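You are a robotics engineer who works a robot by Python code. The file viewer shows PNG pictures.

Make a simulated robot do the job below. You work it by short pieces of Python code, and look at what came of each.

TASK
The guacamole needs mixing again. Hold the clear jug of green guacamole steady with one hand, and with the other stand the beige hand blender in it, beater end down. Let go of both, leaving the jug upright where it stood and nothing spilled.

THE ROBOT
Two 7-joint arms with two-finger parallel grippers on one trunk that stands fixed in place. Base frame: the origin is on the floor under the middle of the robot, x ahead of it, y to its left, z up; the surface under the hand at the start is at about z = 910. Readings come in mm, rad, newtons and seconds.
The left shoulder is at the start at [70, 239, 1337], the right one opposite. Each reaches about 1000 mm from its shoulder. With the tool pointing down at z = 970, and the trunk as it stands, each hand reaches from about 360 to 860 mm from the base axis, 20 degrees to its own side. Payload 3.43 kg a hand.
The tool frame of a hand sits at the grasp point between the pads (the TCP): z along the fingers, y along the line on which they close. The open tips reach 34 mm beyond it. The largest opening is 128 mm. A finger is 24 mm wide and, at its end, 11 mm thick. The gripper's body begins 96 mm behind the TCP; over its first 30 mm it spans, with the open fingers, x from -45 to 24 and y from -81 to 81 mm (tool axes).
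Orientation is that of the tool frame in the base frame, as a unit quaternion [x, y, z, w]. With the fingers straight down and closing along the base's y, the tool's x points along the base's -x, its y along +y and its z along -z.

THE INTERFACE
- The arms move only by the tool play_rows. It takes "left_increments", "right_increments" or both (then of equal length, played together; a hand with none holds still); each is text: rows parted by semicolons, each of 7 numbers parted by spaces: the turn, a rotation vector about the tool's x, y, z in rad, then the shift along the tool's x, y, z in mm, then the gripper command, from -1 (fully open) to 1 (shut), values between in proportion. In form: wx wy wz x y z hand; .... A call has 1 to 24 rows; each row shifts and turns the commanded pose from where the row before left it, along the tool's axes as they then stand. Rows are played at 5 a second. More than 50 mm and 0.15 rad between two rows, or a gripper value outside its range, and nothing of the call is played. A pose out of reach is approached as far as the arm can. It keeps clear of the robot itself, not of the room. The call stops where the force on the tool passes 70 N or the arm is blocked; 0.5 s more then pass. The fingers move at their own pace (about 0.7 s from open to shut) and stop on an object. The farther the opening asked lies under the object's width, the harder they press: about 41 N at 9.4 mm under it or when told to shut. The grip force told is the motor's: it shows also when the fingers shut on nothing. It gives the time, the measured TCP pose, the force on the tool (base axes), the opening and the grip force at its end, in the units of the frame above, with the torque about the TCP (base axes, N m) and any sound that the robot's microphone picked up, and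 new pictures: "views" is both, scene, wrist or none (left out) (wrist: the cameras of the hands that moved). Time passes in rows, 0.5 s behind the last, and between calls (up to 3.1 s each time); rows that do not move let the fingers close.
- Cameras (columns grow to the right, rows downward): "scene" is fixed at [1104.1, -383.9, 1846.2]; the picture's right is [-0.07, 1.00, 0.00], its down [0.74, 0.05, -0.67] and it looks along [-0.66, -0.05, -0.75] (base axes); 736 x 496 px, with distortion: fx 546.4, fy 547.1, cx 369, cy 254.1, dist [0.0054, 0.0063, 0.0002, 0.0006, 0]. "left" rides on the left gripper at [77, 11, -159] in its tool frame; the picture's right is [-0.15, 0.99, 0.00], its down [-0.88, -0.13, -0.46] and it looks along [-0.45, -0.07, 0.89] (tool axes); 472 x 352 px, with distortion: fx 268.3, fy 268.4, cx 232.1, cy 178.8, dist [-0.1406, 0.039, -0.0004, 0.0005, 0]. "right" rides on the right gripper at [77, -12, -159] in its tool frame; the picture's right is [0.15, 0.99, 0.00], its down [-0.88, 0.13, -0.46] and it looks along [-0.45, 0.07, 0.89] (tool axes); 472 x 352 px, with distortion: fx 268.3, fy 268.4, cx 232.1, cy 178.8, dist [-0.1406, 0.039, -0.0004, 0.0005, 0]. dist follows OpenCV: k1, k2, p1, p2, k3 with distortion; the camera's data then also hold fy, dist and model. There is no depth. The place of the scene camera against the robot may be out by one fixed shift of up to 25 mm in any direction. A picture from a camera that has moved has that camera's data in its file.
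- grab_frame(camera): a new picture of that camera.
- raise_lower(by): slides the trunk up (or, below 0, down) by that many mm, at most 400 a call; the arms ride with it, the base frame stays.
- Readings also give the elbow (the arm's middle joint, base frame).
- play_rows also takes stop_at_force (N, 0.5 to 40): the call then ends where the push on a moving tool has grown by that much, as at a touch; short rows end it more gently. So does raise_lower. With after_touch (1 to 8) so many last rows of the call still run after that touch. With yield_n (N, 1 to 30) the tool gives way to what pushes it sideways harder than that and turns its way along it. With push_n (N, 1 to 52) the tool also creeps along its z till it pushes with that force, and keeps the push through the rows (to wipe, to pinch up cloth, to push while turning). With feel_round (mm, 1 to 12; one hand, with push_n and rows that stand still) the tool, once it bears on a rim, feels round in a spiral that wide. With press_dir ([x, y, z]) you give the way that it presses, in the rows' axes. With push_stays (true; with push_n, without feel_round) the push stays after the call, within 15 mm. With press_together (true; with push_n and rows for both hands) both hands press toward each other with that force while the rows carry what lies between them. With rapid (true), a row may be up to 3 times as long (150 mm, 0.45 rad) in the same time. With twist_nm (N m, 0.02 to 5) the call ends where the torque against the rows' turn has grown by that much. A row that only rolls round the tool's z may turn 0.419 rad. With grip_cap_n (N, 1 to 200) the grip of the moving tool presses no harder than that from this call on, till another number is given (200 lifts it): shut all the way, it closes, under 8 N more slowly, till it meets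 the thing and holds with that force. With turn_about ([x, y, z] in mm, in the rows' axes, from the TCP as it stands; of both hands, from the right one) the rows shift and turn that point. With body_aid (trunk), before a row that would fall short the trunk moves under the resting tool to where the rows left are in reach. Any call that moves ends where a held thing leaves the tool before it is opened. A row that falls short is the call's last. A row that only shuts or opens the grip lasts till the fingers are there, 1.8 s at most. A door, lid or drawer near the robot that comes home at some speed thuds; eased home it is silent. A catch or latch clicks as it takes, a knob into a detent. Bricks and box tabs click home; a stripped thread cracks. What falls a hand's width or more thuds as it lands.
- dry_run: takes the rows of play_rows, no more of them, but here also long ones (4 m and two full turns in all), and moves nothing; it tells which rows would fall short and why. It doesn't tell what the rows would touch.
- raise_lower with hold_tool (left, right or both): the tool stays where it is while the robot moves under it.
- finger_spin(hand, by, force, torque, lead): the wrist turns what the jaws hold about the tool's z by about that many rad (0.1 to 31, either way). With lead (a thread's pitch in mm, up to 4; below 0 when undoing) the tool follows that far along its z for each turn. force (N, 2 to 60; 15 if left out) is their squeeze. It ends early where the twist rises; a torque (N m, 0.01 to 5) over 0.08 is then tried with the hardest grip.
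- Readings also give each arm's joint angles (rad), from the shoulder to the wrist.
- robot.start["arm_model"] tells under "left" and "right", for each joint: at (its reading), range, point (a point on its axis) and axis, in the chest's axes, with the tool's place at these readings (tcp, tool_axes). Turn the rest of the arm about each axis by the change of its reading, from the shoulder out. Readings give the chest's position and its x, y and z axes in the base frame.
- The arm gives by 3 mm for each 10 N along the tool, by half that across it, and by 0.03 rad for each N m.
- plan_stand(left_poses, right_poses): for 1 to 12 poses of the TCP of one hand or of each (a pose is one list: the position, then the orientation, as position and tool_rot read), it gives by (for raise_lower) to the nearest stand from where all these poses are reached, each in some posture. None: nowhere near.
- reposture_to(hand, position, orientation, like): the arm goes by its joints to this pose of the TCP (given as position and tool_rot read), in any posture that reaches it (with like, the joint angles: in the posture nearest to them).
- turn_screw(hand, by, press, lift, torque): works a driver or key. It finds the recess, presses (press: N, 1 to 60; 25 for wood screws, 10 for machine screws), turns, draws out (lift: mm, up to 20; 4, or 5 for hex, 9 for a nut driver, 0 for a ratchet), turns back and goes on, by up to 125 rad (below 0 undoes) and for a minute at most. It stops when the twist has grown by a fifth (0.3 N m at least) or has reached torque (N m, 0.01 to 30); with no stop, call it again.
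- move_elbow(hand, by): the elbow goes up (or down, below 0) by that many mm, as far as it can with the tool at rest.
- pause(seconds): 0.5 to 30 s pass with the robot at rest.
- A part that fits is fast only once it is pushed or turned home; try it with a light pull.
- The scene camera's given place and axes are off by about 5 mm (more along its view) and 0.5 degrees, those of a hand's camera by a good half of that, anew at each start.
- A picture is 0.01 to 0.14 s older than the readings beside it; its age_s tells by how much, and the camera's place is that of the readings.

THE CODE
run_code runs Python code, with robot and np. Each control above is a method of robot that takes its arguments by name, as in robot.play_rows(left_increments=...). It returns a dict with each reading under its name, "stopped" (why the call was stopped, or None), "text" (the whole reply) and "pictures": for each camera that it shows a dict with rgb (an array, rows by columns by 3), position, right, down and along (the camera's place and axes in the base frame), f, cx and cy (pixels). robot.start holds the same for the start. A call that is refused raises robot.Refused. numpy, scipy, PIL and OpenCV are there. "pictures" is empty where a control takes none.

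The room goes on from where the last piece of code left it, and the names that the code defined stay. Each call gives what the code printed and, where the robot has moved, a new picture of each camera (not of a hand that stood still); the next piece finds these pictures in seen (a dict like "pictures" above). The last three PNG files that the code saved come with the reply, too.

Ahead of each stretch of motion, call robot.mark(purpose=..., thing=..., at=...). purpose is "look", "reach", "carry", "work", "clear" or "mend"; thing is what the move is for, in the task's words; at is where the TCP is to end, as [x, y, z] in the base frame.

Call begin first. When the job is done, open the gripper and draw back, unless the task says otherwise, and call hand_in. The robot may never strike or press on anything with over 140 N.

Request:
begin()

```text
The code runs in /workdir/runs/start0.
time_s: 0.0
left_position: [442.5, -7.1, 1356.8]
left_tool_rot: [0.001, 1.0, 0.001, -0.001]
left_wrist_force: [-0.2, -0.2, 0.5]
left_moment: [-0.01, 0.01, 0.05]
left_grip_width: 128.3
left_grasp_force: 0.0
left_joint angles: [1.983, 0.267, -1.323, 1.876, -1.077, 1.77, -1.431]
left_elbow: [450.9, 321.4, 1514.3]
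right_position: [458.2, -560.9, 1401.3]
right_tool_rot: [-0.002, 1.0, -0.001, 0.001]
right_wrist_force: [-0.8, -1.0, -0.7]
right_moment: [0.03, -0.01, -0.01]
right_grip_width: 128.1
right_grasp_force: 0.1
right_joint angles: [2.014, -0.073, 1.267, 1.606, 1.1, 1.857, 1.47]
right_elbow: [453.6, -239.6, 1530.2]
trunk travel left (down, up): [-817.0, 123.0]
chest position: [6.2, -1.3, 1336.7]
chest axes: [[1.0, 0.0002, -0.0041], [-0.0002, 1.0, 0.0008], [0.0041, -0.0008, 1.0]]
at 0 s; pictures: scene, right, left
```

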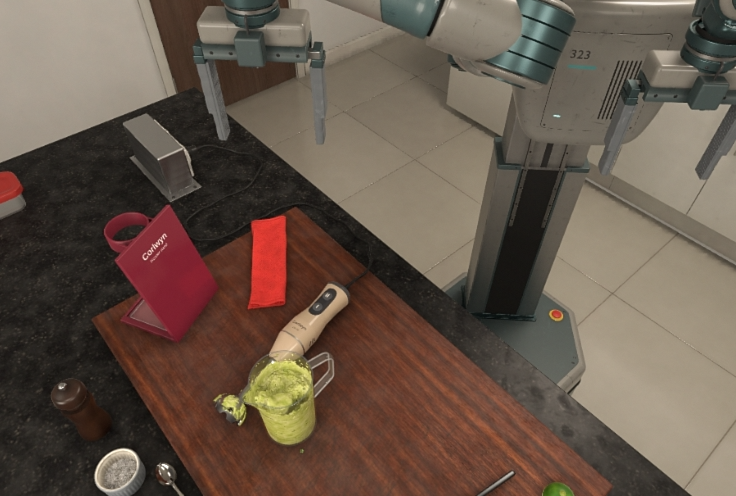

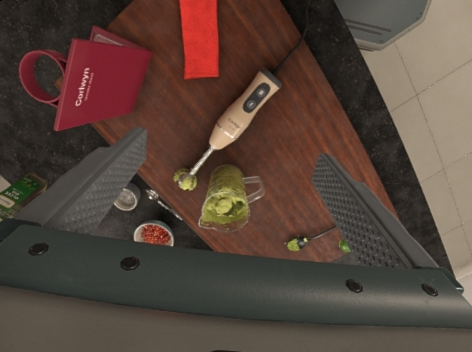

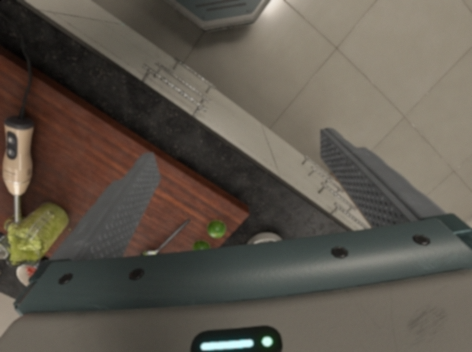

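```python
from PIL import Image
import cv2, json
print(robot.start.keys())
P=robot.start['pictures']
for k,v in P.items():
    print(k,{a:b for a,b in v.items() if a!='rgb'})
    Image.fromarray(v['rgb']).save(f'{k}0.png')
print(robot.start['arm_model'])
def crop(img,box,s,name):
    im=Image.fromarray(img).crop(box); im=im.resize((im.width*s,im.height*s),Image.BICUBIC); im.save(name)
crop(P['scene']['rgb'],(190,250,390,470),5,'a.png')
crop(P['right']['rgb'],(150,40,320,250),5,'b.png')
crop(P['left']['rgb'],(0,90,130,290),5,'c.png')
```

```text
dict_keys(['stopped', 'text', 'time_s', 'left_position', 'left_tool_rot', 'left_wrist_force', 'left_moment', 'left_grip_width', 'left_grasp_force', 'left_joint angles', 'left_elbow', 'right_position', 'right_tool_rot', 'right_wrist_force', 'right_moment', 'right_grip_width', 'right_grasp_force', 'right_joint angles', 'right_elbow', 'trunk travel left (down, up)', 'chest position', 'chest axes', 'pictures', 'arm_model'])
scene {'position': array([1104.1, -383.9, 1846.2]), 'right': array([-0.0733,  0.9973,  0.    ]), 'down': array([ 0.7434,  0.0546, -0.6667]), 'along': array([-0.6649, -0.0489, -0.7454]), 'f': 546.4, 'cx': 369.0, 'cy': 254.1, 'fy': 547.1, 'dist': array([0.0054, 0.0063, 0.0002, 0.0006, 0.    ]), 'model': 'radial', 'age_s': 0.11}
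right {'position': array([ 381.5, -571.7, 1562.4]), 'right': array([-0.1482,  0.989 , -0.003 ]), 'down': array([0.88  , 0.1333, 0.4558]), 'along': array([ 0.4512,  0.0648, -0.8901]), 'f': 268.3, 'cx': 232.1, 'cy': 178.8, 'fy': 268.4, 'dist': array([-0.1406,  0.039 , -0.0004,  0.0005,  0.    ]), 'model': 'radial', 'age_s': 0.105}
left {'position': array([ 365.1,    5. , 1516. ]), 'right': array([1.448e-01, 9.894e-01, 8.000e-04]), 'down': array([ 0.8818, -0.1294,  0.4535]), 'along': array([ 0.4488, -0.065 , -0.8913]), 'f': 268.3, 'cx': 232.1, 'cy': 178.8, 'fy': 268.4, 'dist': array([-0.1406,  0.039 , -0.0004,  0.0005,  0.    ]), 'model': 'radial', 'age_s': 0.096}
{'left': {'at': [1.98339, 0.26704, -1.32226, 1.87605, -1.07687, 1.76907, -1.43152], 'range': [[-1.15192, 2.96706], [-0.40143, 2.56563], [-2.56563, 2.56563], [0.03491, 2.51327], [-2.86234, 2.86234], [-2.00713, 2.00713], [-3.00197, 3.00197]], 'point': [[64.5, 164.4, 0.5], [64.5, 240.5, 0.4], [177.8, 274.5, 50.6], [446.7, 323.2, 178.3], [460.7, 217.7, 214.9], [429.3, -4.5, 259.9], [429.7, -4.6, 204.9]], 'axis': [[0.0, -1.0, 0.0008], [-0.4048, 0.0008, 0.9144], [-0.882, -0.2642, -0.3902], [0.4517, -0.2379, -0.8599], [0.137, 0.9709, -0.1967], [0.9904, -0.1383, 0.0071], [-0.0071, 0.0007, 1.0]], 'slides': [False, False, False, False, False, False, False], 'tcp': [431.0, -4.7, 23.9], 'tool_axes': [[-1.0, -0.0004, -0.0071], [-0.0004, 1.0, -0.0007], [0.0071, -0.0007, -1.0]]}, 'right': {'at': [2.01463, -0.074, 1.26763, 1.60518, 1.10026, 1.8579, 1.47027], 'range': [[-1.15192, 2.96706], [-0.40143, 2.56563], [-2.56563, 2.56563], [0.03491, 2.51327], [-2.86234, 2.86234], [-2.00713, 2.00713], [-3.00197, 3.00197]], 'point': [[64.5, -162.2, 0.8], [64.5, -238.3, 0.8], [180.0, -228.8, 56.3], [447.4, -237.6, 195.7], [466.2, -338.9, 240.9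], [444.1, -557.2, 306.2], [444.5, -557.4, 251.2]], 'axis': [[0.0, -1.0, 0.0008], [0.4332, -0.0007, -0.9013], [0.8988, 0.0743, 0.432], [0.4333, -0.2985, -0.8504], [-0.0967, -0.9535, 0.2854], [0.9951, -0.0984, 0.0084], [0.0082, -0.0032, -1.0]], 'slides': [False, False, False, False, False, False, False], 'tcp': [446.0, -557.9, 70.2], 'tool_axes': [[-1.0, -0.002, -0.0081], [-0.002, 1.0, -0.0032], [0.0082, -0.0032, -1.0]]}}
at 0 s; pictures: a.png, b.png, c.png
```

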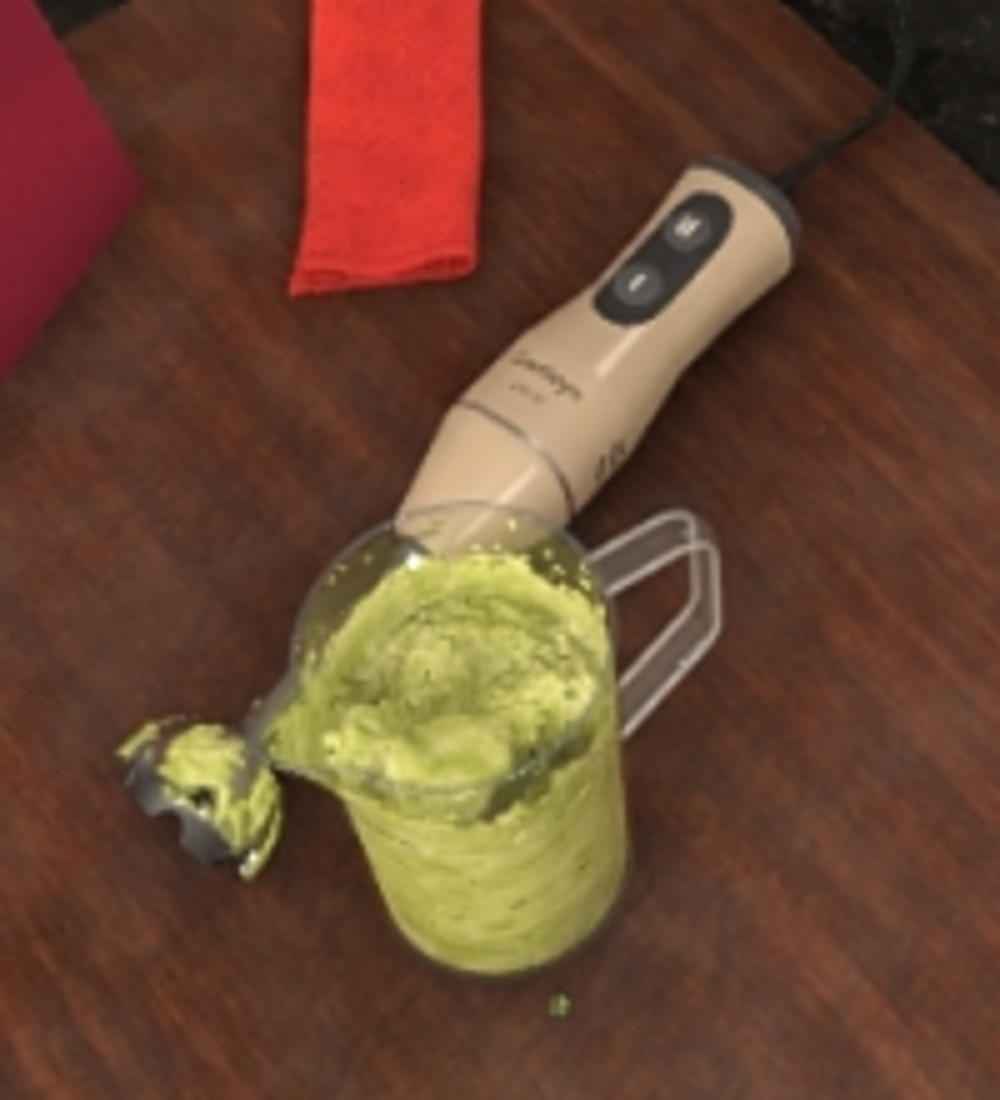

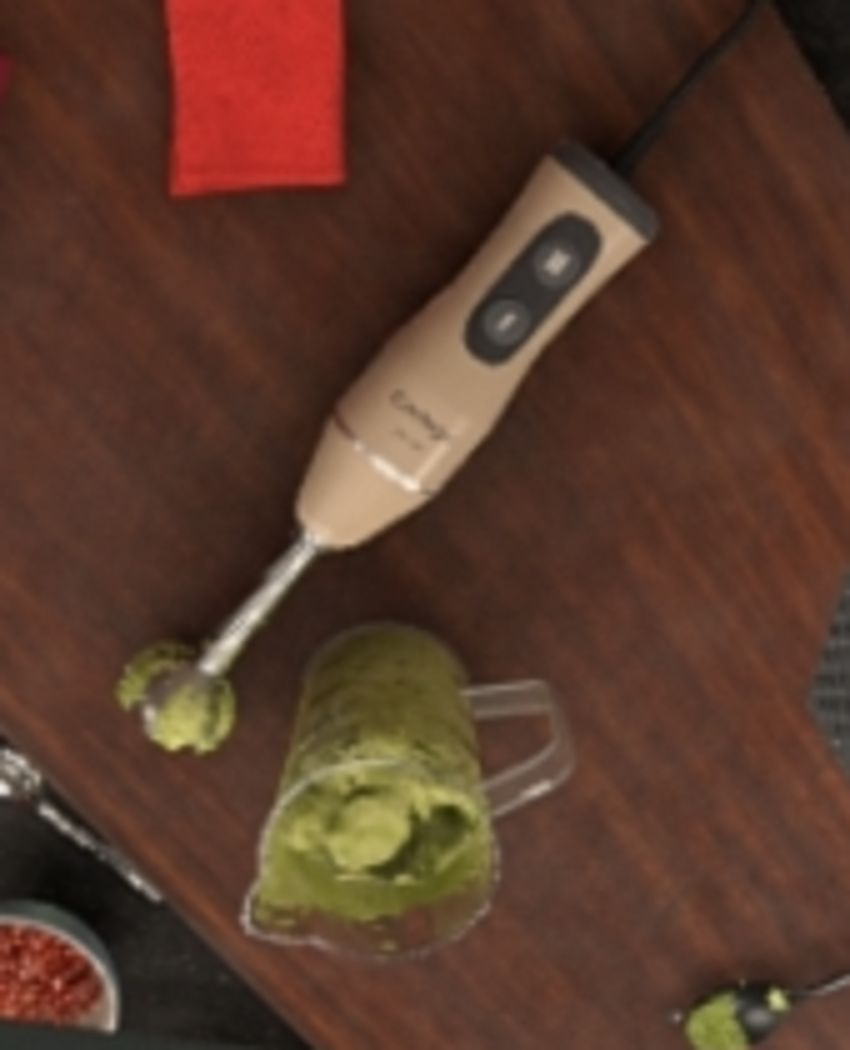

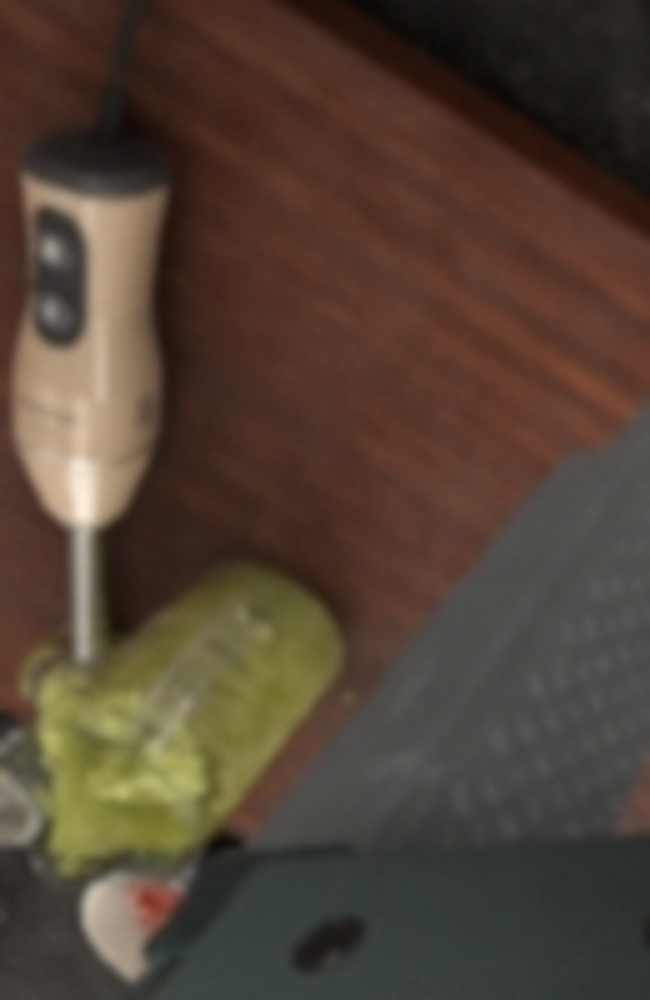

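```python
from scipy.spatial.transform import Rotation as Rot
from scipy.optimize import least_squares
def KD(c): return np.array([[c['f'],0,c['cx']],[0,c.get('fy',c['f']),c['cy']],[0,0,1.]]), np.array(c['dist'],float)
def Rc(c): return np.array([c['right'],c['down'],c['along']],float)
def ray(c,uv):
    K,D=KD(c); p=cv2.undistortPointsIter(np.array([[uv]],float),K,D,None,None,(3,100,1e-9))[0,0]
    d=Rc(c).T@np.array([p[0],p[1],1]); return np.array(c['position'],float), d/np.linalg.norm(d)
def proj(c,X):
    K,D=KD(c); X=np.atleast_2d(X).astype(float); Y=(X-c['position'])@Rc(c).T
    return cv2.projectPoints(Y,np.zeros(3),np.zeros(3),K,D)[0][:,0]
def tri(obs):
    A=np.zeros((3,3));b=np.zeros(3);rs=[ray(c,uv) for c,uv in obs]
    for o,d in rs:
        M=np.eye(3)-np.outer(d,d);A+=M;b+=M@o
    X=np.linalg.solve(A,b)
    return X.round(1),[round(float(np.linalg.norm(np.cross(X-o,d))),1) for o,d in rs]
def onz(c,uv,z):
    o,d=ray(c,uv); return (o+d*(z-o[2])/d[2]).round(1)
def U(x0,y0,s): return lambda u,v:(x0+(u+.5)/s-.5,y0+(v+.5)/s-.5)
S0,R0,L0=P['scene'],P['right'],P['left']
a=U(190,250,5);b=U(150,40,5);c=U(0,90,5)
feat={'II':[(S0,a(686,226)),(R0,b(556,260)),(L0,c(52,248))],
'I':[(S0,a(638,283)),(R0,b(506,321)),(L0,c(52,312))],
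'cl1':[(S0,a(291,294)),(R0,b(171,196))],'cl2':[(S0,a(476,272)),(R0,b(345,183))],
'speck':[(S0,a(560,1005)),(L0,c(348,697))],
'spout':[(S0,a(248,750)),(R0,b(246,928))],
'cord':[(S0,a(785,183)),(R0,b(622,170)),(L0,c(108,138))],
'shafttop':[(R0,b(312,542)),(L0,c(85,525))],
'shaftbot':[(R0,b(208,670)),(L0,c(87,662))],
'hand_top':[(S0,a(700,530)),(R0,b(562,765))],
}
for k,o in feat.items():
    print(k,tri(o), tri(o[1:]) if len(o)==3 else '')
crop(S0['rgb'],(0,80,400,496),3,'a.png')
crop(R0['rgb'],(0,0,472,352),3,'b.png')
crop(L0['rgb'],(0,0,472,352),3,'c.png')
```

```text
II (array([ 459.4, -507.3,  996.9]), [6.7, 5.3, 2.3]) (array([ 458.9, -502.3,  999. ]), [0.9, 0.9])
I (array([ 487.6, -522.9,  996.7]), [6.1, 5.0, 1.9]) (array([ 486.8, -518.2,  999.1]), [0.8, 0.8])
cl1 (array([ 465.3, -673.7,  944.8]), [4.1, 4.1]) 
cl2 (array([ 449.4, -599. ,  946.7]), [5.5, 5.5]) 
speck (array([ 746.8, -522.3,  937.9]), [2.5, 2.5]) 
spout (array([ 739.3, -597.6, 1099.4]), [5.7, 5.7]) 
cord (array([ 420. , -478.1,  972.9]), [3.8, 2.2, 3.4]) (array([ 421.6, -477.9,  968. ]), [0.9, 0.9])
shafttop (array([ 604.4, -587.2,  975.4]), [1.9, 1.9]) 
shaftbot (array([ 679.8, -629.6,  978.5]), [1.3, 1.3]) 
hand_top (array([ 646.4, -476.2, 1086.2]), [4.7, 4.7])
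at 0 s; pictures: a.png, b.png, c.png
```

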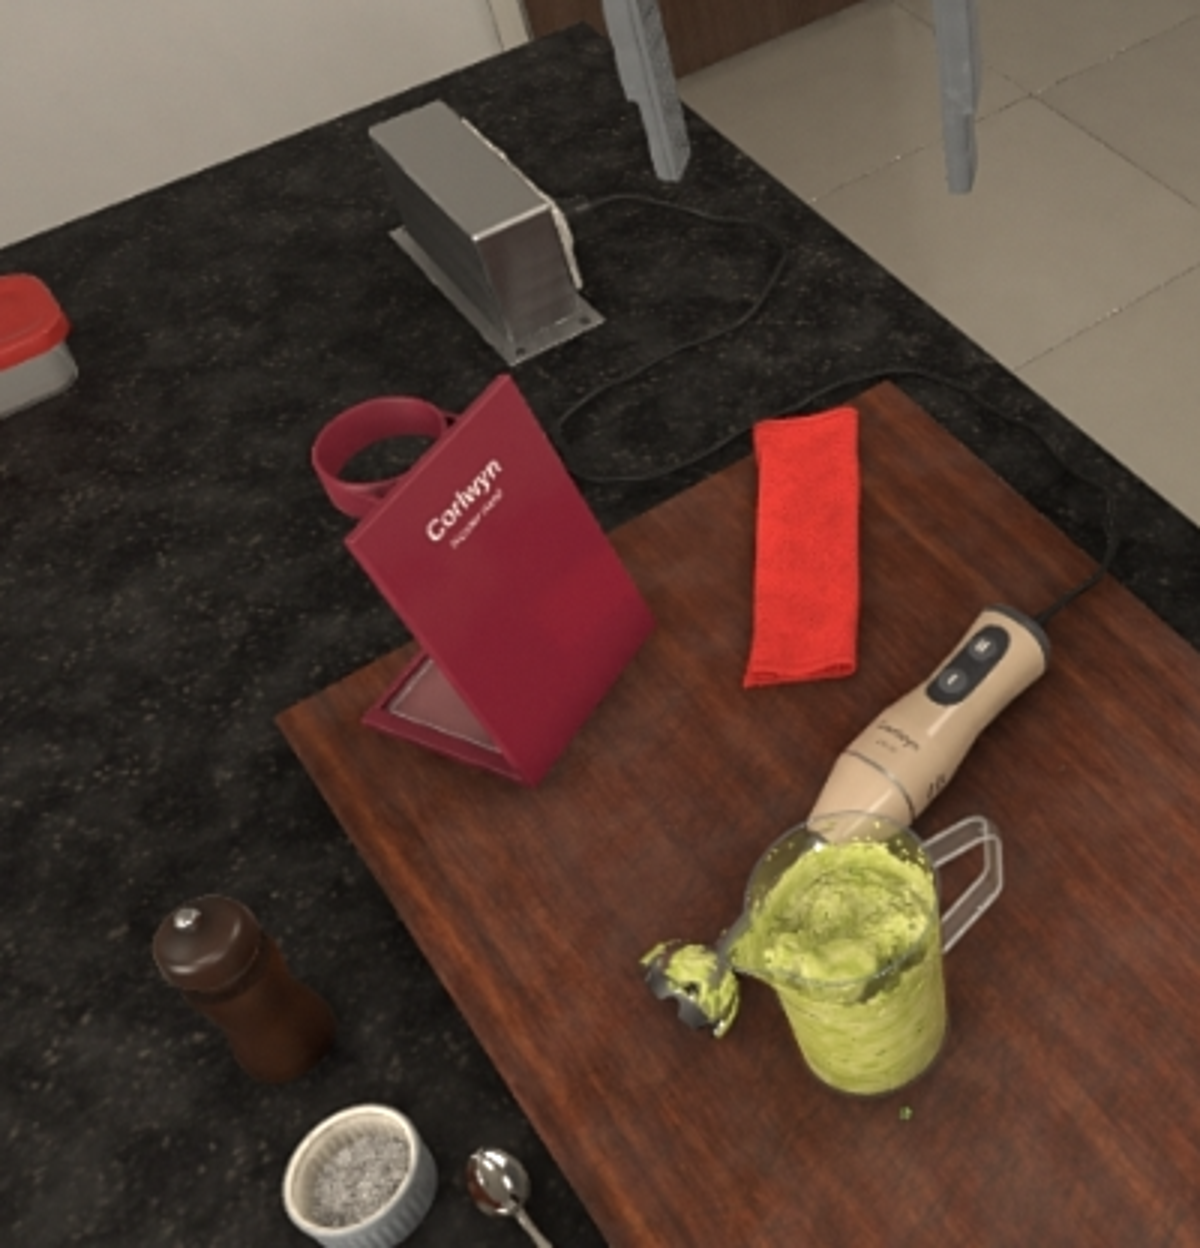

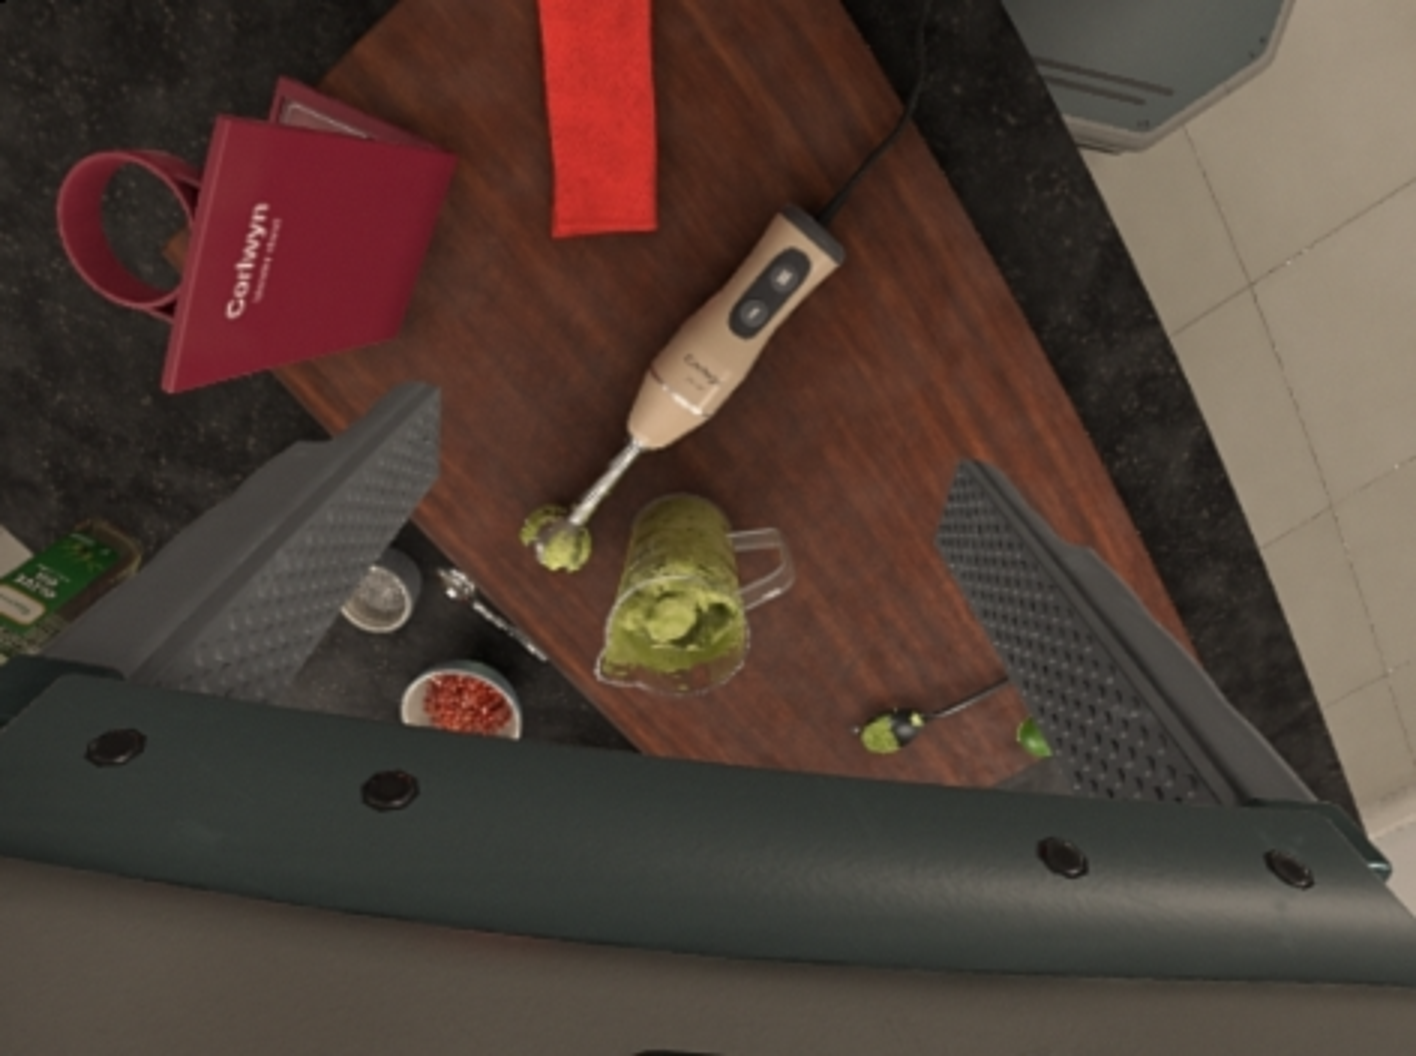

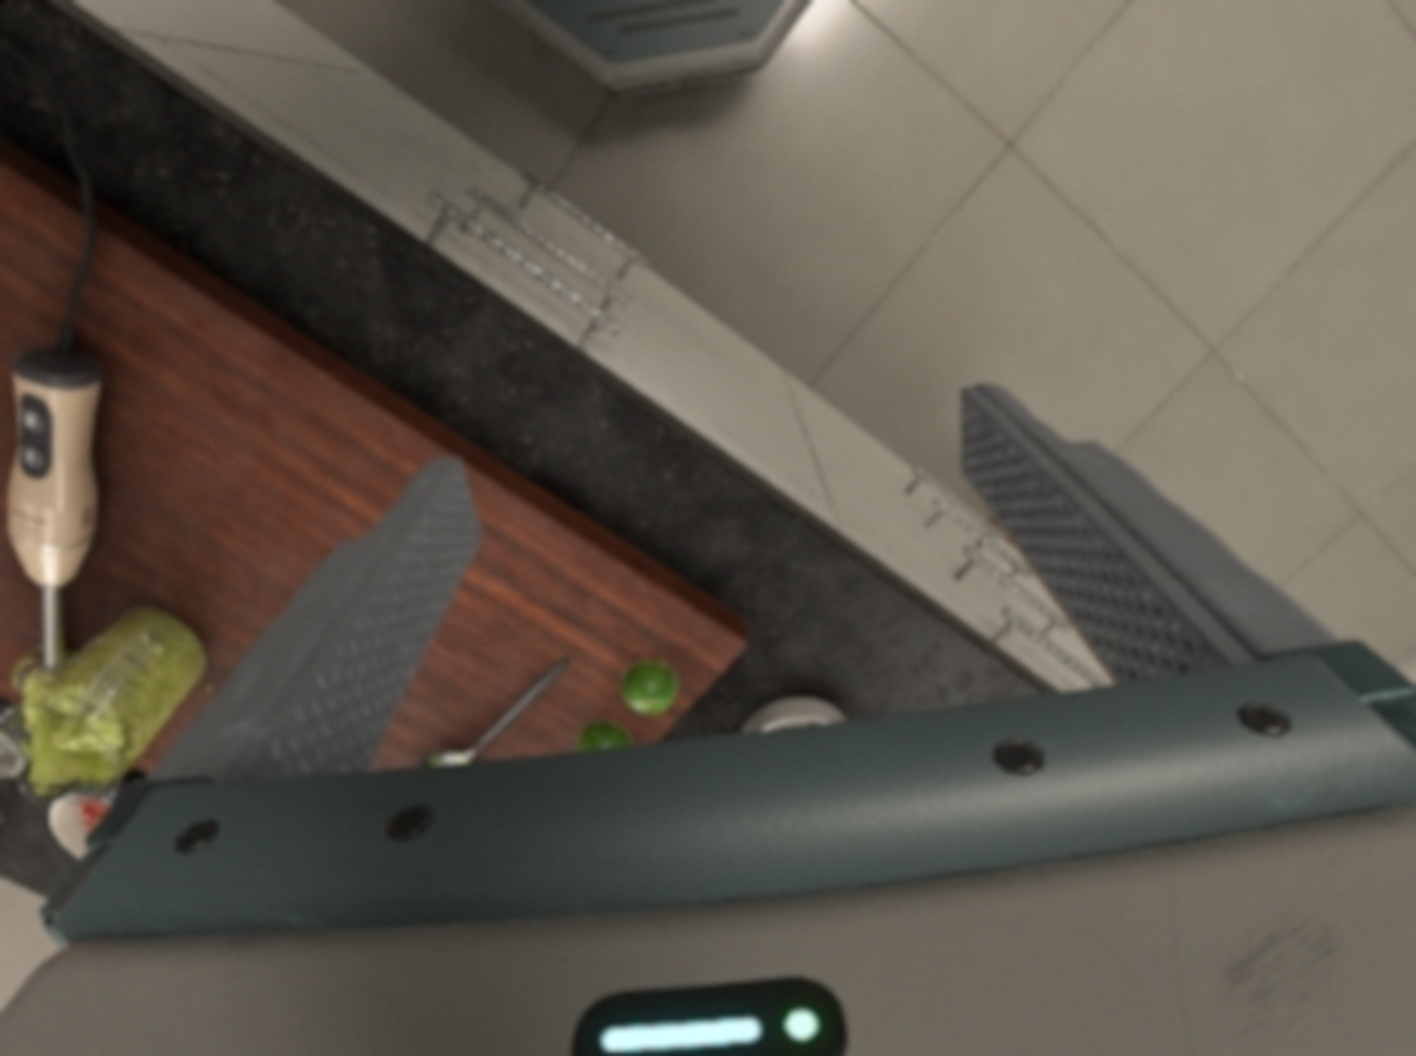

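```python
st=robot.start
def pose(r,h): return np.array(r[h+'_position'],float), Rot.from_quat(r[h+'_tool_rot'])
for h in ('left','right'):
    p,R=pose(st,h)
    print(h,proj(S0,[p+R.apply([0,s*69.5,34]) for s in(-1,1)]))
# average several frames for less grain
def avg(cam,n=6):
    fs=[robot.grab_frame(camera=cam)['pictures'][cam] for _ in range(n)]
    c=dict(fs[-1]); c['rgb']=np.mean([f['rgb'].astype(float) for f in fs],0).round().astype(np.uint8); return c
S0=avg('scene');R0=avg('right');L0=avg('left')
crop(S0['rgb'],(205,335,345,460),9,'a.png')
crop(R0['rgb'],(165,140,275,240),11,'b.png')
im=Image.new('RGB',(1200,960))
im.paste(Image.fromarray(S0['rgb']).crop((195,100,345,160)).resize((1200,480),Image.BICUBIC),(0,0))
im.paste(Image.fromarray(S0['rgb']).crop((585,135,735,195)).resize((1200,480),Image.BICUBIC),(0,480))
im.save('c.png')
```

```text
left [[607.48453359 169.29749373]
 [704.1946602  173.57416769]]
right [[233.05228323 134.68714529]
 [327.6708288  138.84958673]]
at 0 s; pictures: a.png, b.png, c.png
```

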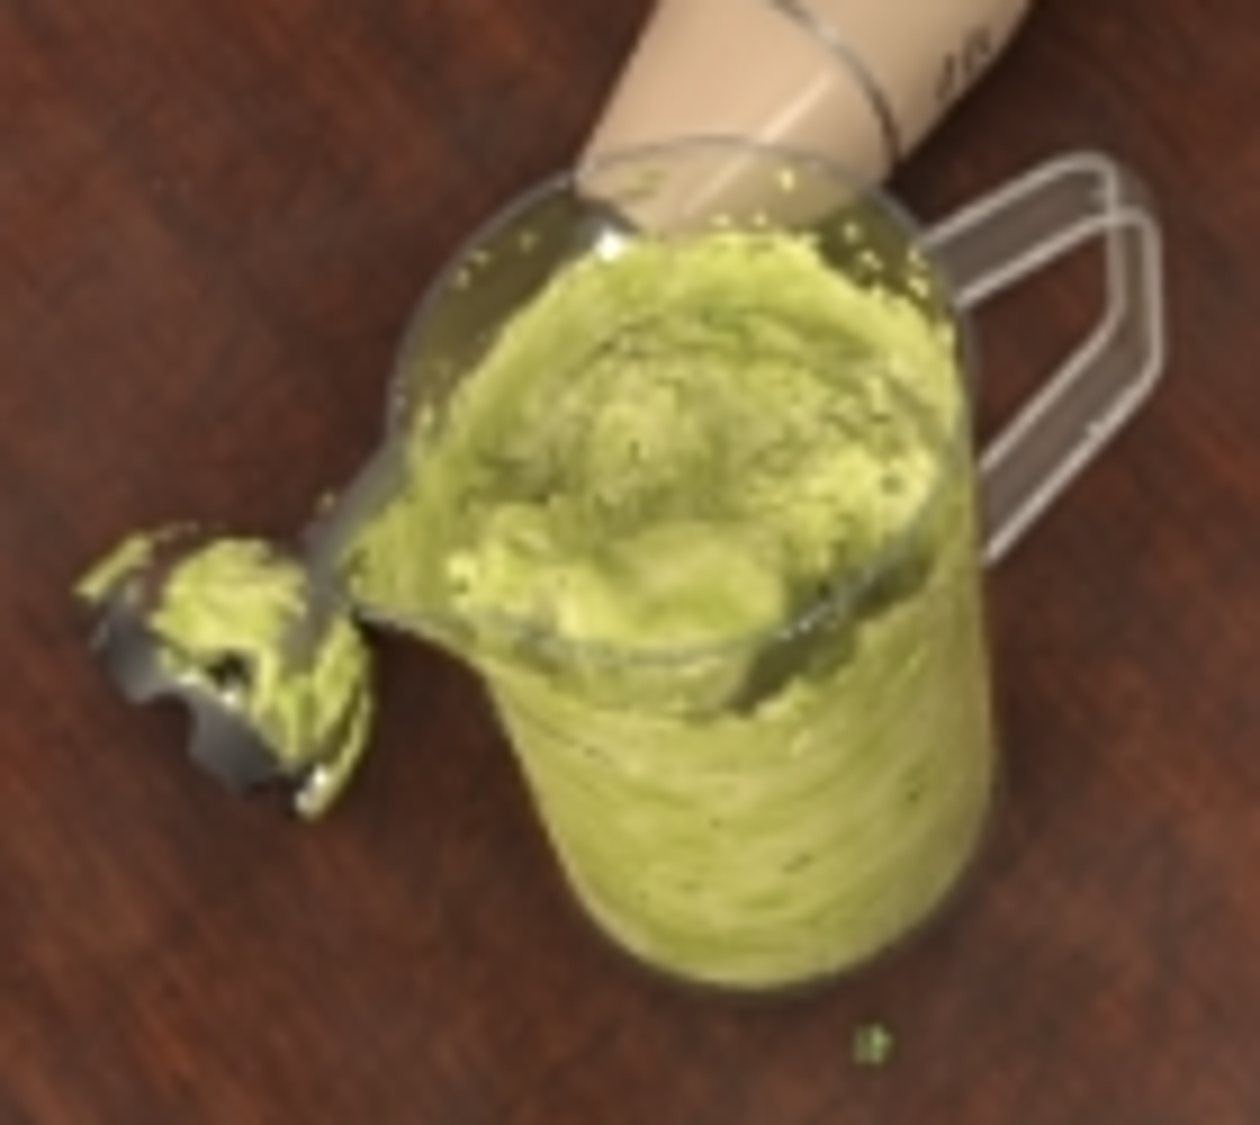

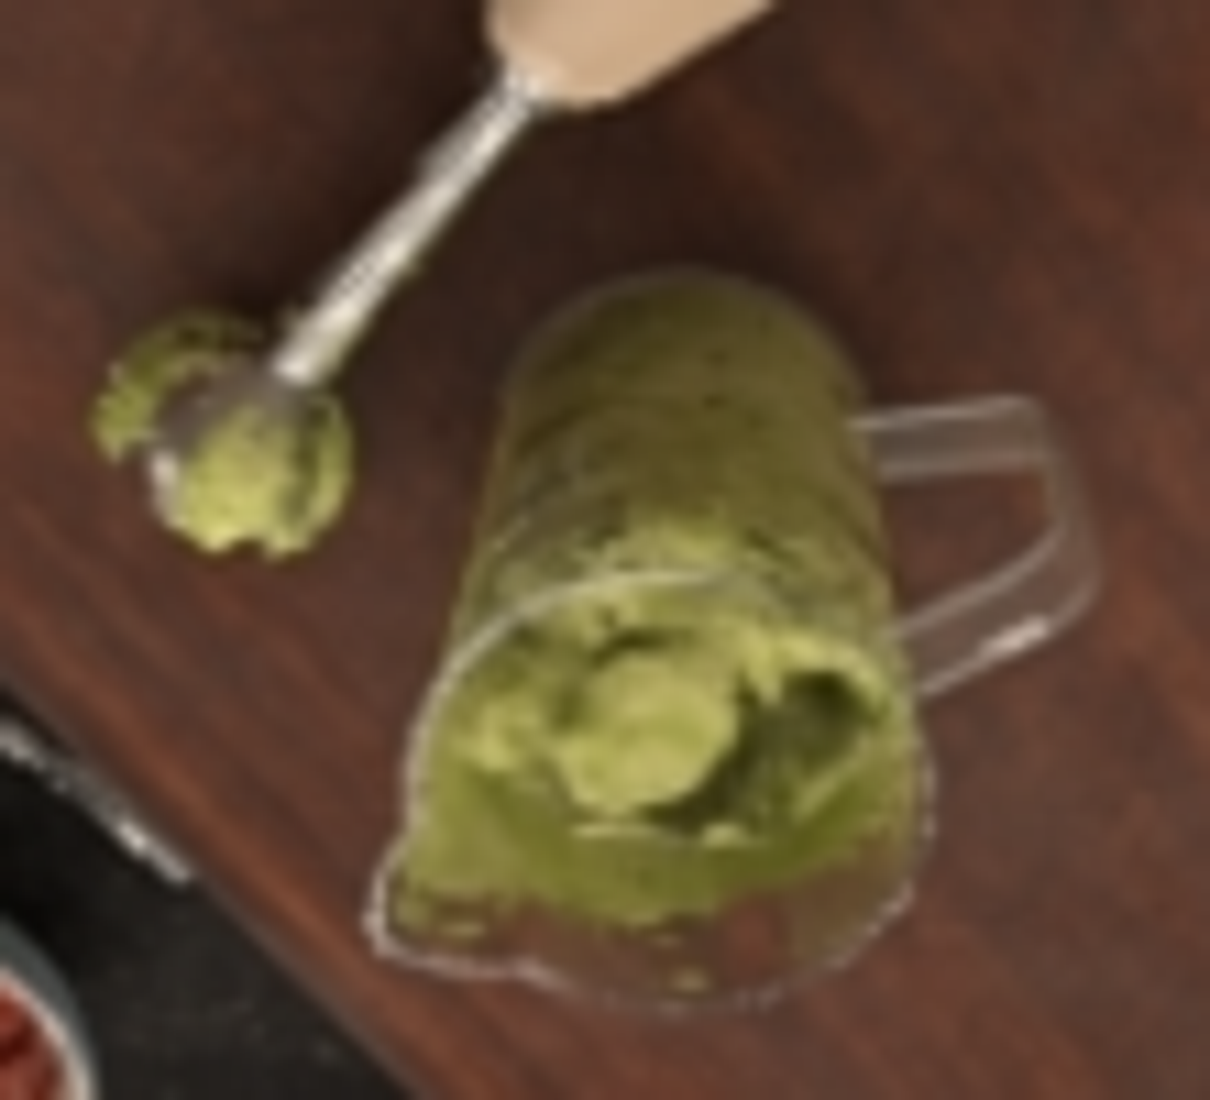

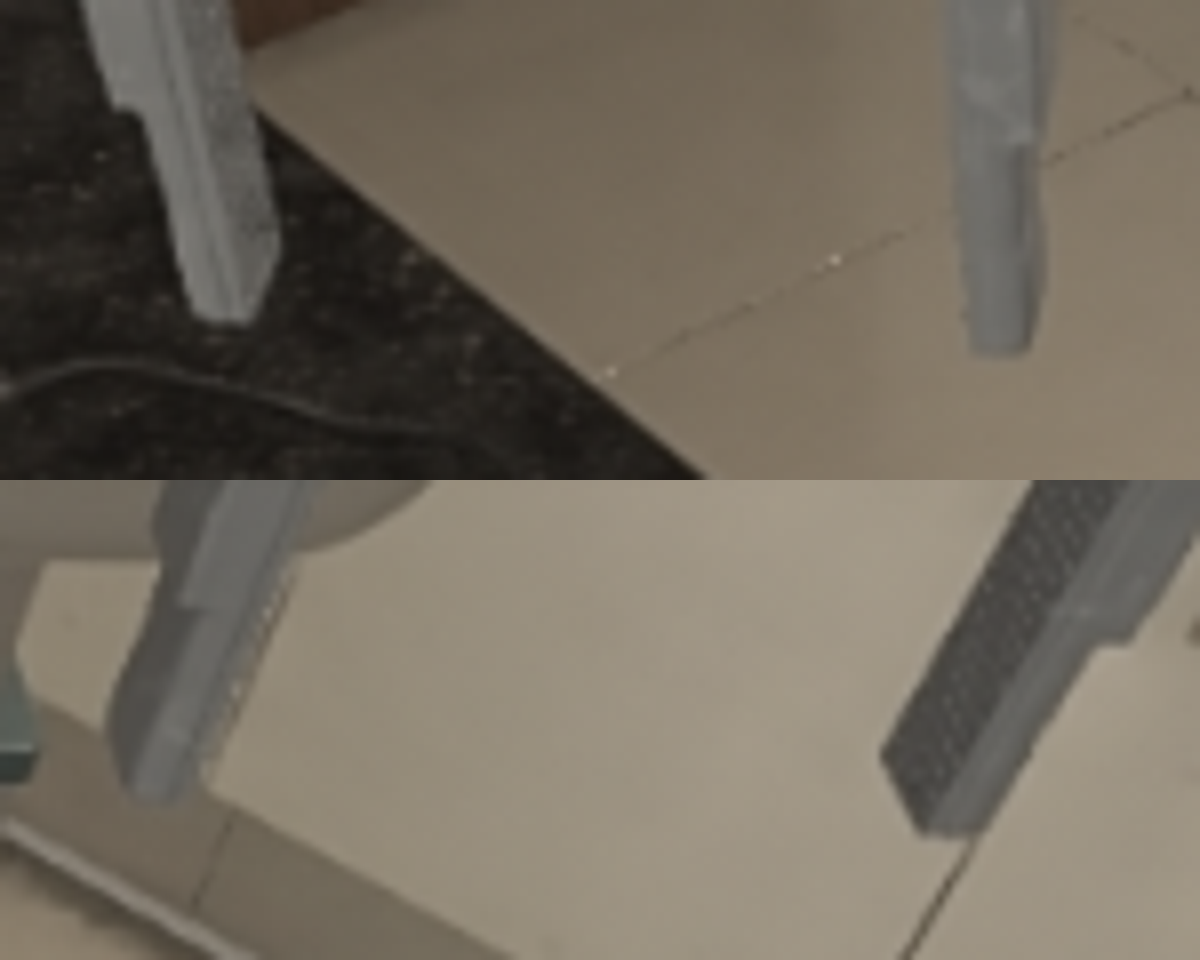

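```python
def adj(c,d):
    c2=dict(c); Rr=Rot.from_rotvec(d[3:6]); c2['position']=np.array(c['position'])+d[:3]
    for k in('right','down','along'): c2[k]=Rr.apply(np.array(c[k],float))
    return c2
a9=U(205,335,9); b11=U(165,140,11); s3=U(0,80,3); w3=U(0,0,3)
t1=U(195,100,8); t2=U(585,135,8)
known=[]
for h,uvs in(('right',[t1(222,322),t1(1000,355)]),('left',[t2(157,323),t2(953,356)])):
    p,R=pose(st,h)
    for s,uv in zip((-1,1),uvs): known.append((p+R.apply([-10,s*69.5,34]),uv))
F=[{'S':a(686,226),'R':b(556,260),'L':c(52,248)},{'S':a(638,283),'R':b(506,321),'L':c(52,312)},
{'S':a(291,294),'R':b(171,196)},{'S':a(476,272),'R':b(345,183)},{'S':a9(872,1045),'L':c(348,697)},
{'S':s3(507,375),'R':w3(218,116)},{'S':s3(345,541),'R':w3(163,389)},{'S':s3(655,624),'R':w3(457,156)},
{'S':(513.5,472),'L':w3(568,660)},{'S':a9(325,590),'R':b11(378,945)},{'R':b(312,542),'L':c(85,525)}]
rimS=[a9(*p) for p in[(700,138),(600,160),(500,215),(430,290),(392,400),(800,152),(890,205),(950,285),(972,380),(890,565),(800,625),(700,655),(600,660)]]
rimR=[b11(*p) for p in[(700,575),(600,580),(520,608),(450,675),(412,770),(600,998),(700,1012),(800,982),(900,905),(932,800)]]
botS=[a9(*p) for p in[(600,930),(680,985),(770,998),(860,975),(940,915),(985,840)]]
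botR=[b11(*p) for p in[(520,360),(580,295),(680,266),(780,290),(850,365)]]
th=np.linspace(0,2*np.pi,361)
def circ(x,y,z,r): return np.c_[x+r*np.cos(th),y+r*np.sin(th),z+0*th]
def cdist(cam,pts,x,y,z,r):
    out=[]
    for uv in pts:
        o,d=ray(cam,uv); t=(z-o[2])/d[2]; X=o+d*t
        out.append((np.hypot(X[0]-x,X[1]-y)-r)*cam['f']/t)
    return out
base={'S':S0,'R':R0,'L':L0}
X0=[tri([(base[k],uv) for k,uv in f.items()])[0] for f in F]
def res(v):
    C={k:adj(base[k],v[6*i:6*i+6]) for i,k in enumerate('SRL')}
    r=list(v[:3]/14)+list(v[3:6]/.007)+list(v[6:9]/2.5)+list(v[9:12]/.005)+list(v[12:15]/2.5)+list(v[15:18]/.005)
    x,y,zt,rt,zb,rb=v[18:24]; X=v[24:].reshape(-1,3)
    for p,uv in known: r+=list((proj(C['S'],p)[0]-uv)/1.0)
    for f,p in zip(F,X):
        for k,uv in f.items(): r+=list((proj(C[k],p)[0]-uv)/.6)
    r+=list(np.array(cdist(C['S'],rimS,x,y,zt,rt)+cdist(C['R'],rimR,x,y,zt,rt)+cdist(C['S'],botS,x,y,zb,rb)+cdist(C['R'],botR,x,y,zb,rb))/.7)
    return np.array(r)
sol=least_squares(res,np.r_[np.zeros(18),700,-545,1100,48,942,42,np.ravel(X0)],x_scale='jac')
v=sol.x; np.set_printoptions(suppress=True,precision=3,linewidth=150)
print(v[:18].reshape(3,6)); print(v[18:24]); print(v[24:].reshape(-1,3)); print(sol.cost, np.abs(sol.fun).max())
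print(np.sqrt(np.diag(np.linalg.inv(sol.jac.T@sol.jac)))[18:27])
S1,R1,L1=[adj(base[k],v[6*i:6*i+6]) for i,k in enumerate('SRL')]
dS=v[:6].copy()
crop(R0['rgb'],(165,55,295,200),8,'a.png')
crop(S0['rgb'],(205,270,365,435),7,'b.png')
```

```text
[[-6.931 11.682 -4.548 -0.002  0.002  0.001]
 [ 0.596  1.074 -5.59   0.    -0.001 -0.002]
 [ 0.411 -1.008  0.841 -0.004 -0.001  0.001]]
[ 693.413 -539.433 1098.674   48.987  948.12    41.946]
[[ 459.066 -502.863 1004.782]
 [ 486.782 -518.248 1004.563]
 [ 463.584 -666.367  951.136]
 [ 448.009 -592.874  952.322]
 [ 743.044 -513.197  950.609]
 [ 397.199 -792.185 1165.549]
 [ 535.163 -836.291 1165.735]
 [ 415.885 -739.317  951.303]
 [ 752.483 -166.765  951.337]
 [ 734.309 -590.618 1099.959]
 [ 602.635 -585.817  982.02 ]]
9.577434545602891 2.2361254212924004
[1.813 1.356 2.886 0.335 5.479 1.356 2.287 1.482 3.649]
at 0 s; pictures: a.png, b.png
```

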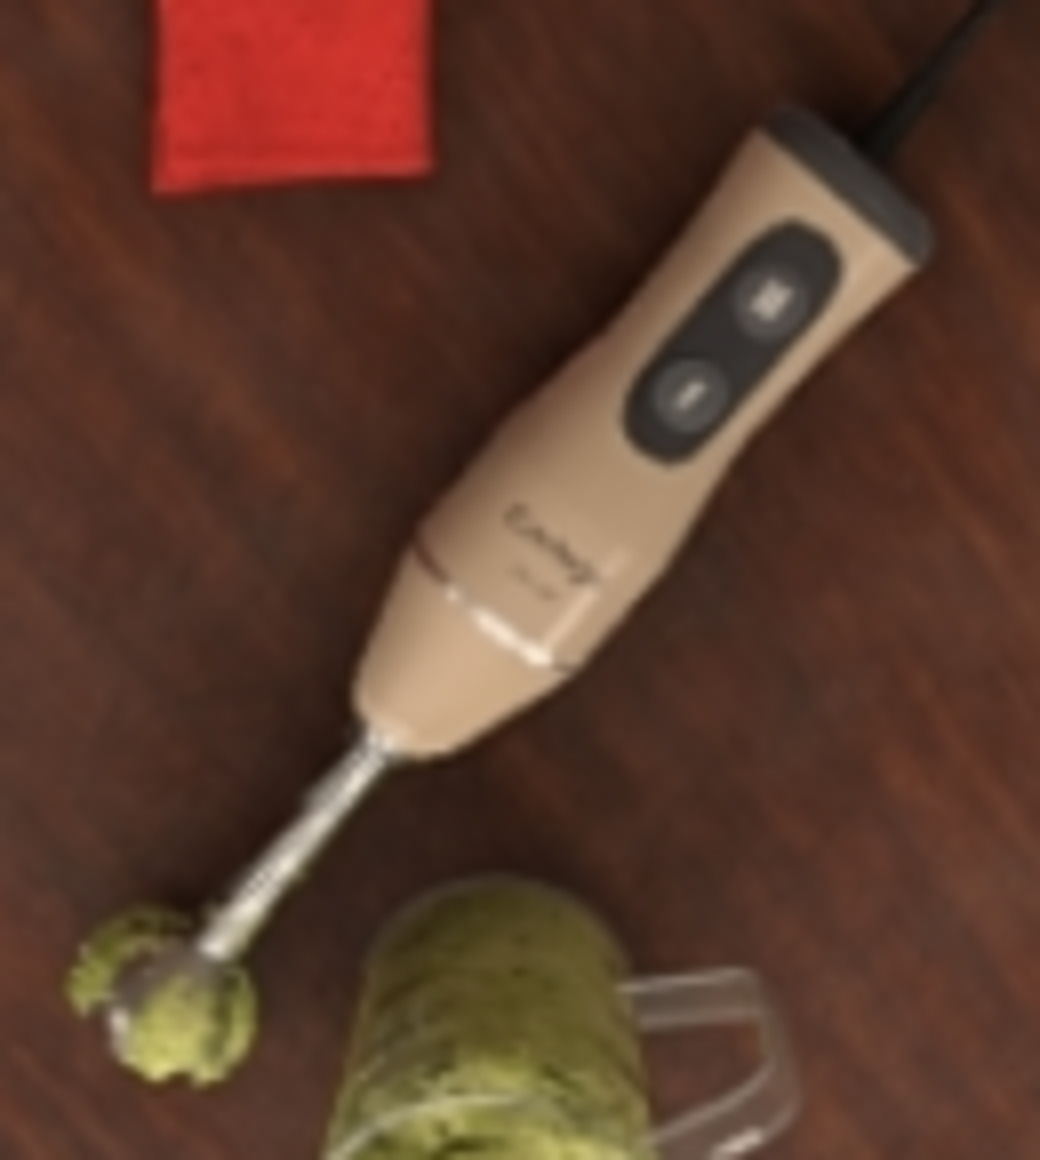

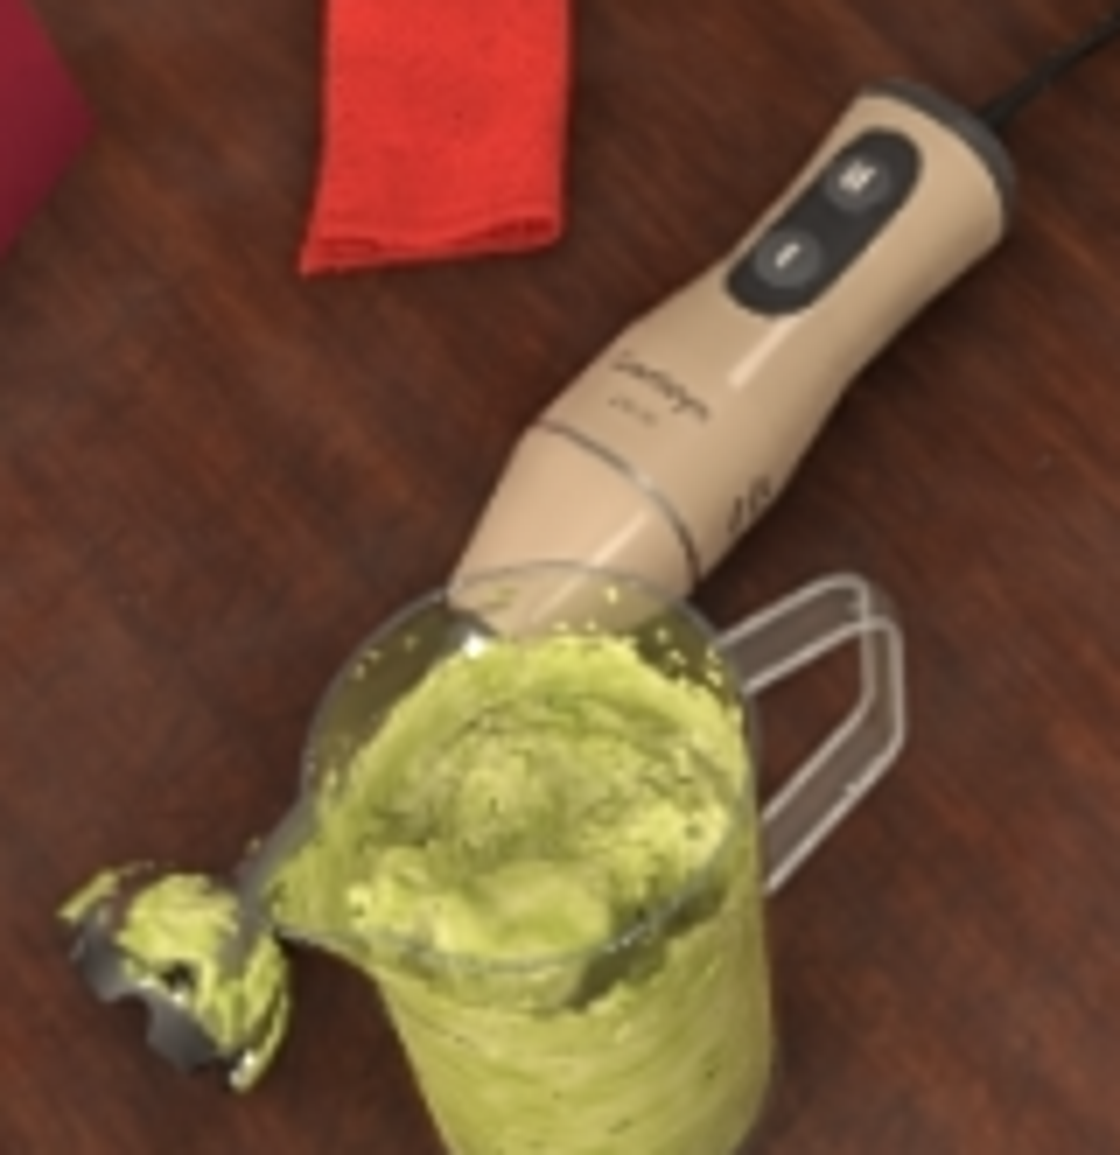

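```python
r8=U(165,55,8); s7=U(205,270,7)
pairs=[((783,103),(935,232)),((755,132),(918,268)),((700,205),(832,340)),((612,325),(738,458)),((505,420),(668,572)),((420,530),(580,675)),((355,700),(445,755)),((362,735),(398,758)),((198,945),(230,965))]
mids=[]
for p,q in pairs:
    A=onz(R1,r8(*p),978);B=onz(R1,r8(*q),978); mids.append((A+B)/2); print((A+B)/2,np.linalg.norm(A-B).round(1),np.linalg.norm(mids[-1]-mids[0]).round(1))
mids=np.array(mids); u=np.linalg.svd(mids-mids.mean(0))[2][0]; u*=np.sign(u[0]); print(u,np.degrees(np.arctan2(u[1],u[0])))
A=onz(S1,s7(60,912),978);B=onz(S1,s7(243,1090),978);print('bell',A,B,(A+B)/2,np.linalg.norm(A-B),((A+B)/2-mids[0])@u)
A=onz(R1,r8(70,1000),978);B=onz(R1,r8(215,1085),978);print('bell',A,B,(A+B)/2,np.linalg.norm(A-B),((A+B)/2-mids[0])@u)
print('handle')
print(tri([(S1,a9(1085,158)),(R1,b11(1035,565))]))
print(tri([(S1,a9(1128,212)),(R1,b11(1060,622))]))
print(tri([(S1,a9(1112,325)),(R1,b11(1020,402))]))
print(tri([(S1,a9(1150,375)),(R1,b11(1045,455))]))
print('guac',tri([(S1,a9(690,580)),(R1,b11(650,730))]),tri([(S1,a9(630,430)),(R1,b11(650,730))]))
print('cord',[onz(S1,s3(*p),z) for p,z in[((1045,615),978),((1105,570),955),((1105,490),930),((1020,425),915),((900,372),912),((750,425),912),((600,480),912),((560,430),912),((740,325),912),((785,255),912),((700,212),930),((590,205),970)]])
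print('board',onz(S1,s3(886,381),948),onz(S1,s3(277,717),948),onz(L1,w3(745,642),948))
print('spoon',onz(R1,w3(885,732),955),'lime',onz(L1,w3(650,687),965))
```

```text
[ 427.05 -482.25  978.  ] 52.0 0.0
[ 436.05 -486.35  978.  ] 55.7 9.9
[ 457.25 -501.1   978.  ] 50.0 35.6
[ 491.8  -519.35  978.  ] 49.6 74.6
[ 523.55 -538.25  978.  ] 61.5 111.6
[ 556.85 -557.4   978.  ] 61.0 150.0
[ 597.4  -580.85  978.  ] 30.3 196.8
[ 604.   -585.85  978.  ] 12.3 205.0
[ 677.6 -627.9  978. ] 11.4 289.8
[ 0.864 -0.503  0.   ] -30.208707324620725
bell [ 677.6 -673.7  978. ] [ 719.3 -618.3  978. ] [ 698.45 -646.    978.  ] 69.34010383609188 316.93445452692015
bell [ 699.4 -670.7  978. ] [ 722.5 -624.1  978. ] [ 710.95 -647.4   978.  ] 52.01124878331613 328.4413456683186
handle
(array([ 638.2, -479.3, 1089.8]), [0.9, 0.9])
(array([ 649. , -471.4, 1090. ]), [2.0, 2.0])
(array([ 635.7, -478. , 1028. ]), [0.4, 0.4])
(array([ 646.2, -470.2, 1028.8]), [1.1, 1.1])
guac (array([ 706.2, -542. , 1055.3]), [1.1, 1.1]) (array([ 691.1, -547.6, 1080.6]), [3.3, 3.3])
cord [array([ 409.5, -468.3,  978. ]), array([ 347.5, -432.5,  955. ]), array([ 246.9, -440.3,  930. ]), array([ 166.6, -514.9,  915. ]), array([ 108.7, -621.8,  912. ]), array([ 179.4, -732.5,  912. ]), array([ 248. , -836.1,  912. ]), array([ 196.1, -883.7,  912. ]), array([  60.2, -767.8,  912. ]), array([ -35.7, -748.8,  912. ]), array([ -68.5, -830.6,  930. ]), array([ -20.1, -907.9,  970. ])]
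board [ 158.1 -621.6  948. ] [ 508.6 -970.8  948. ] [757.5 -13.4 948. ]
spoon [ 871.8 -314.6  955. ] lime [780.5 -98.7 965. ]
at 0 s; pictures: none, as the robot has not moved
```

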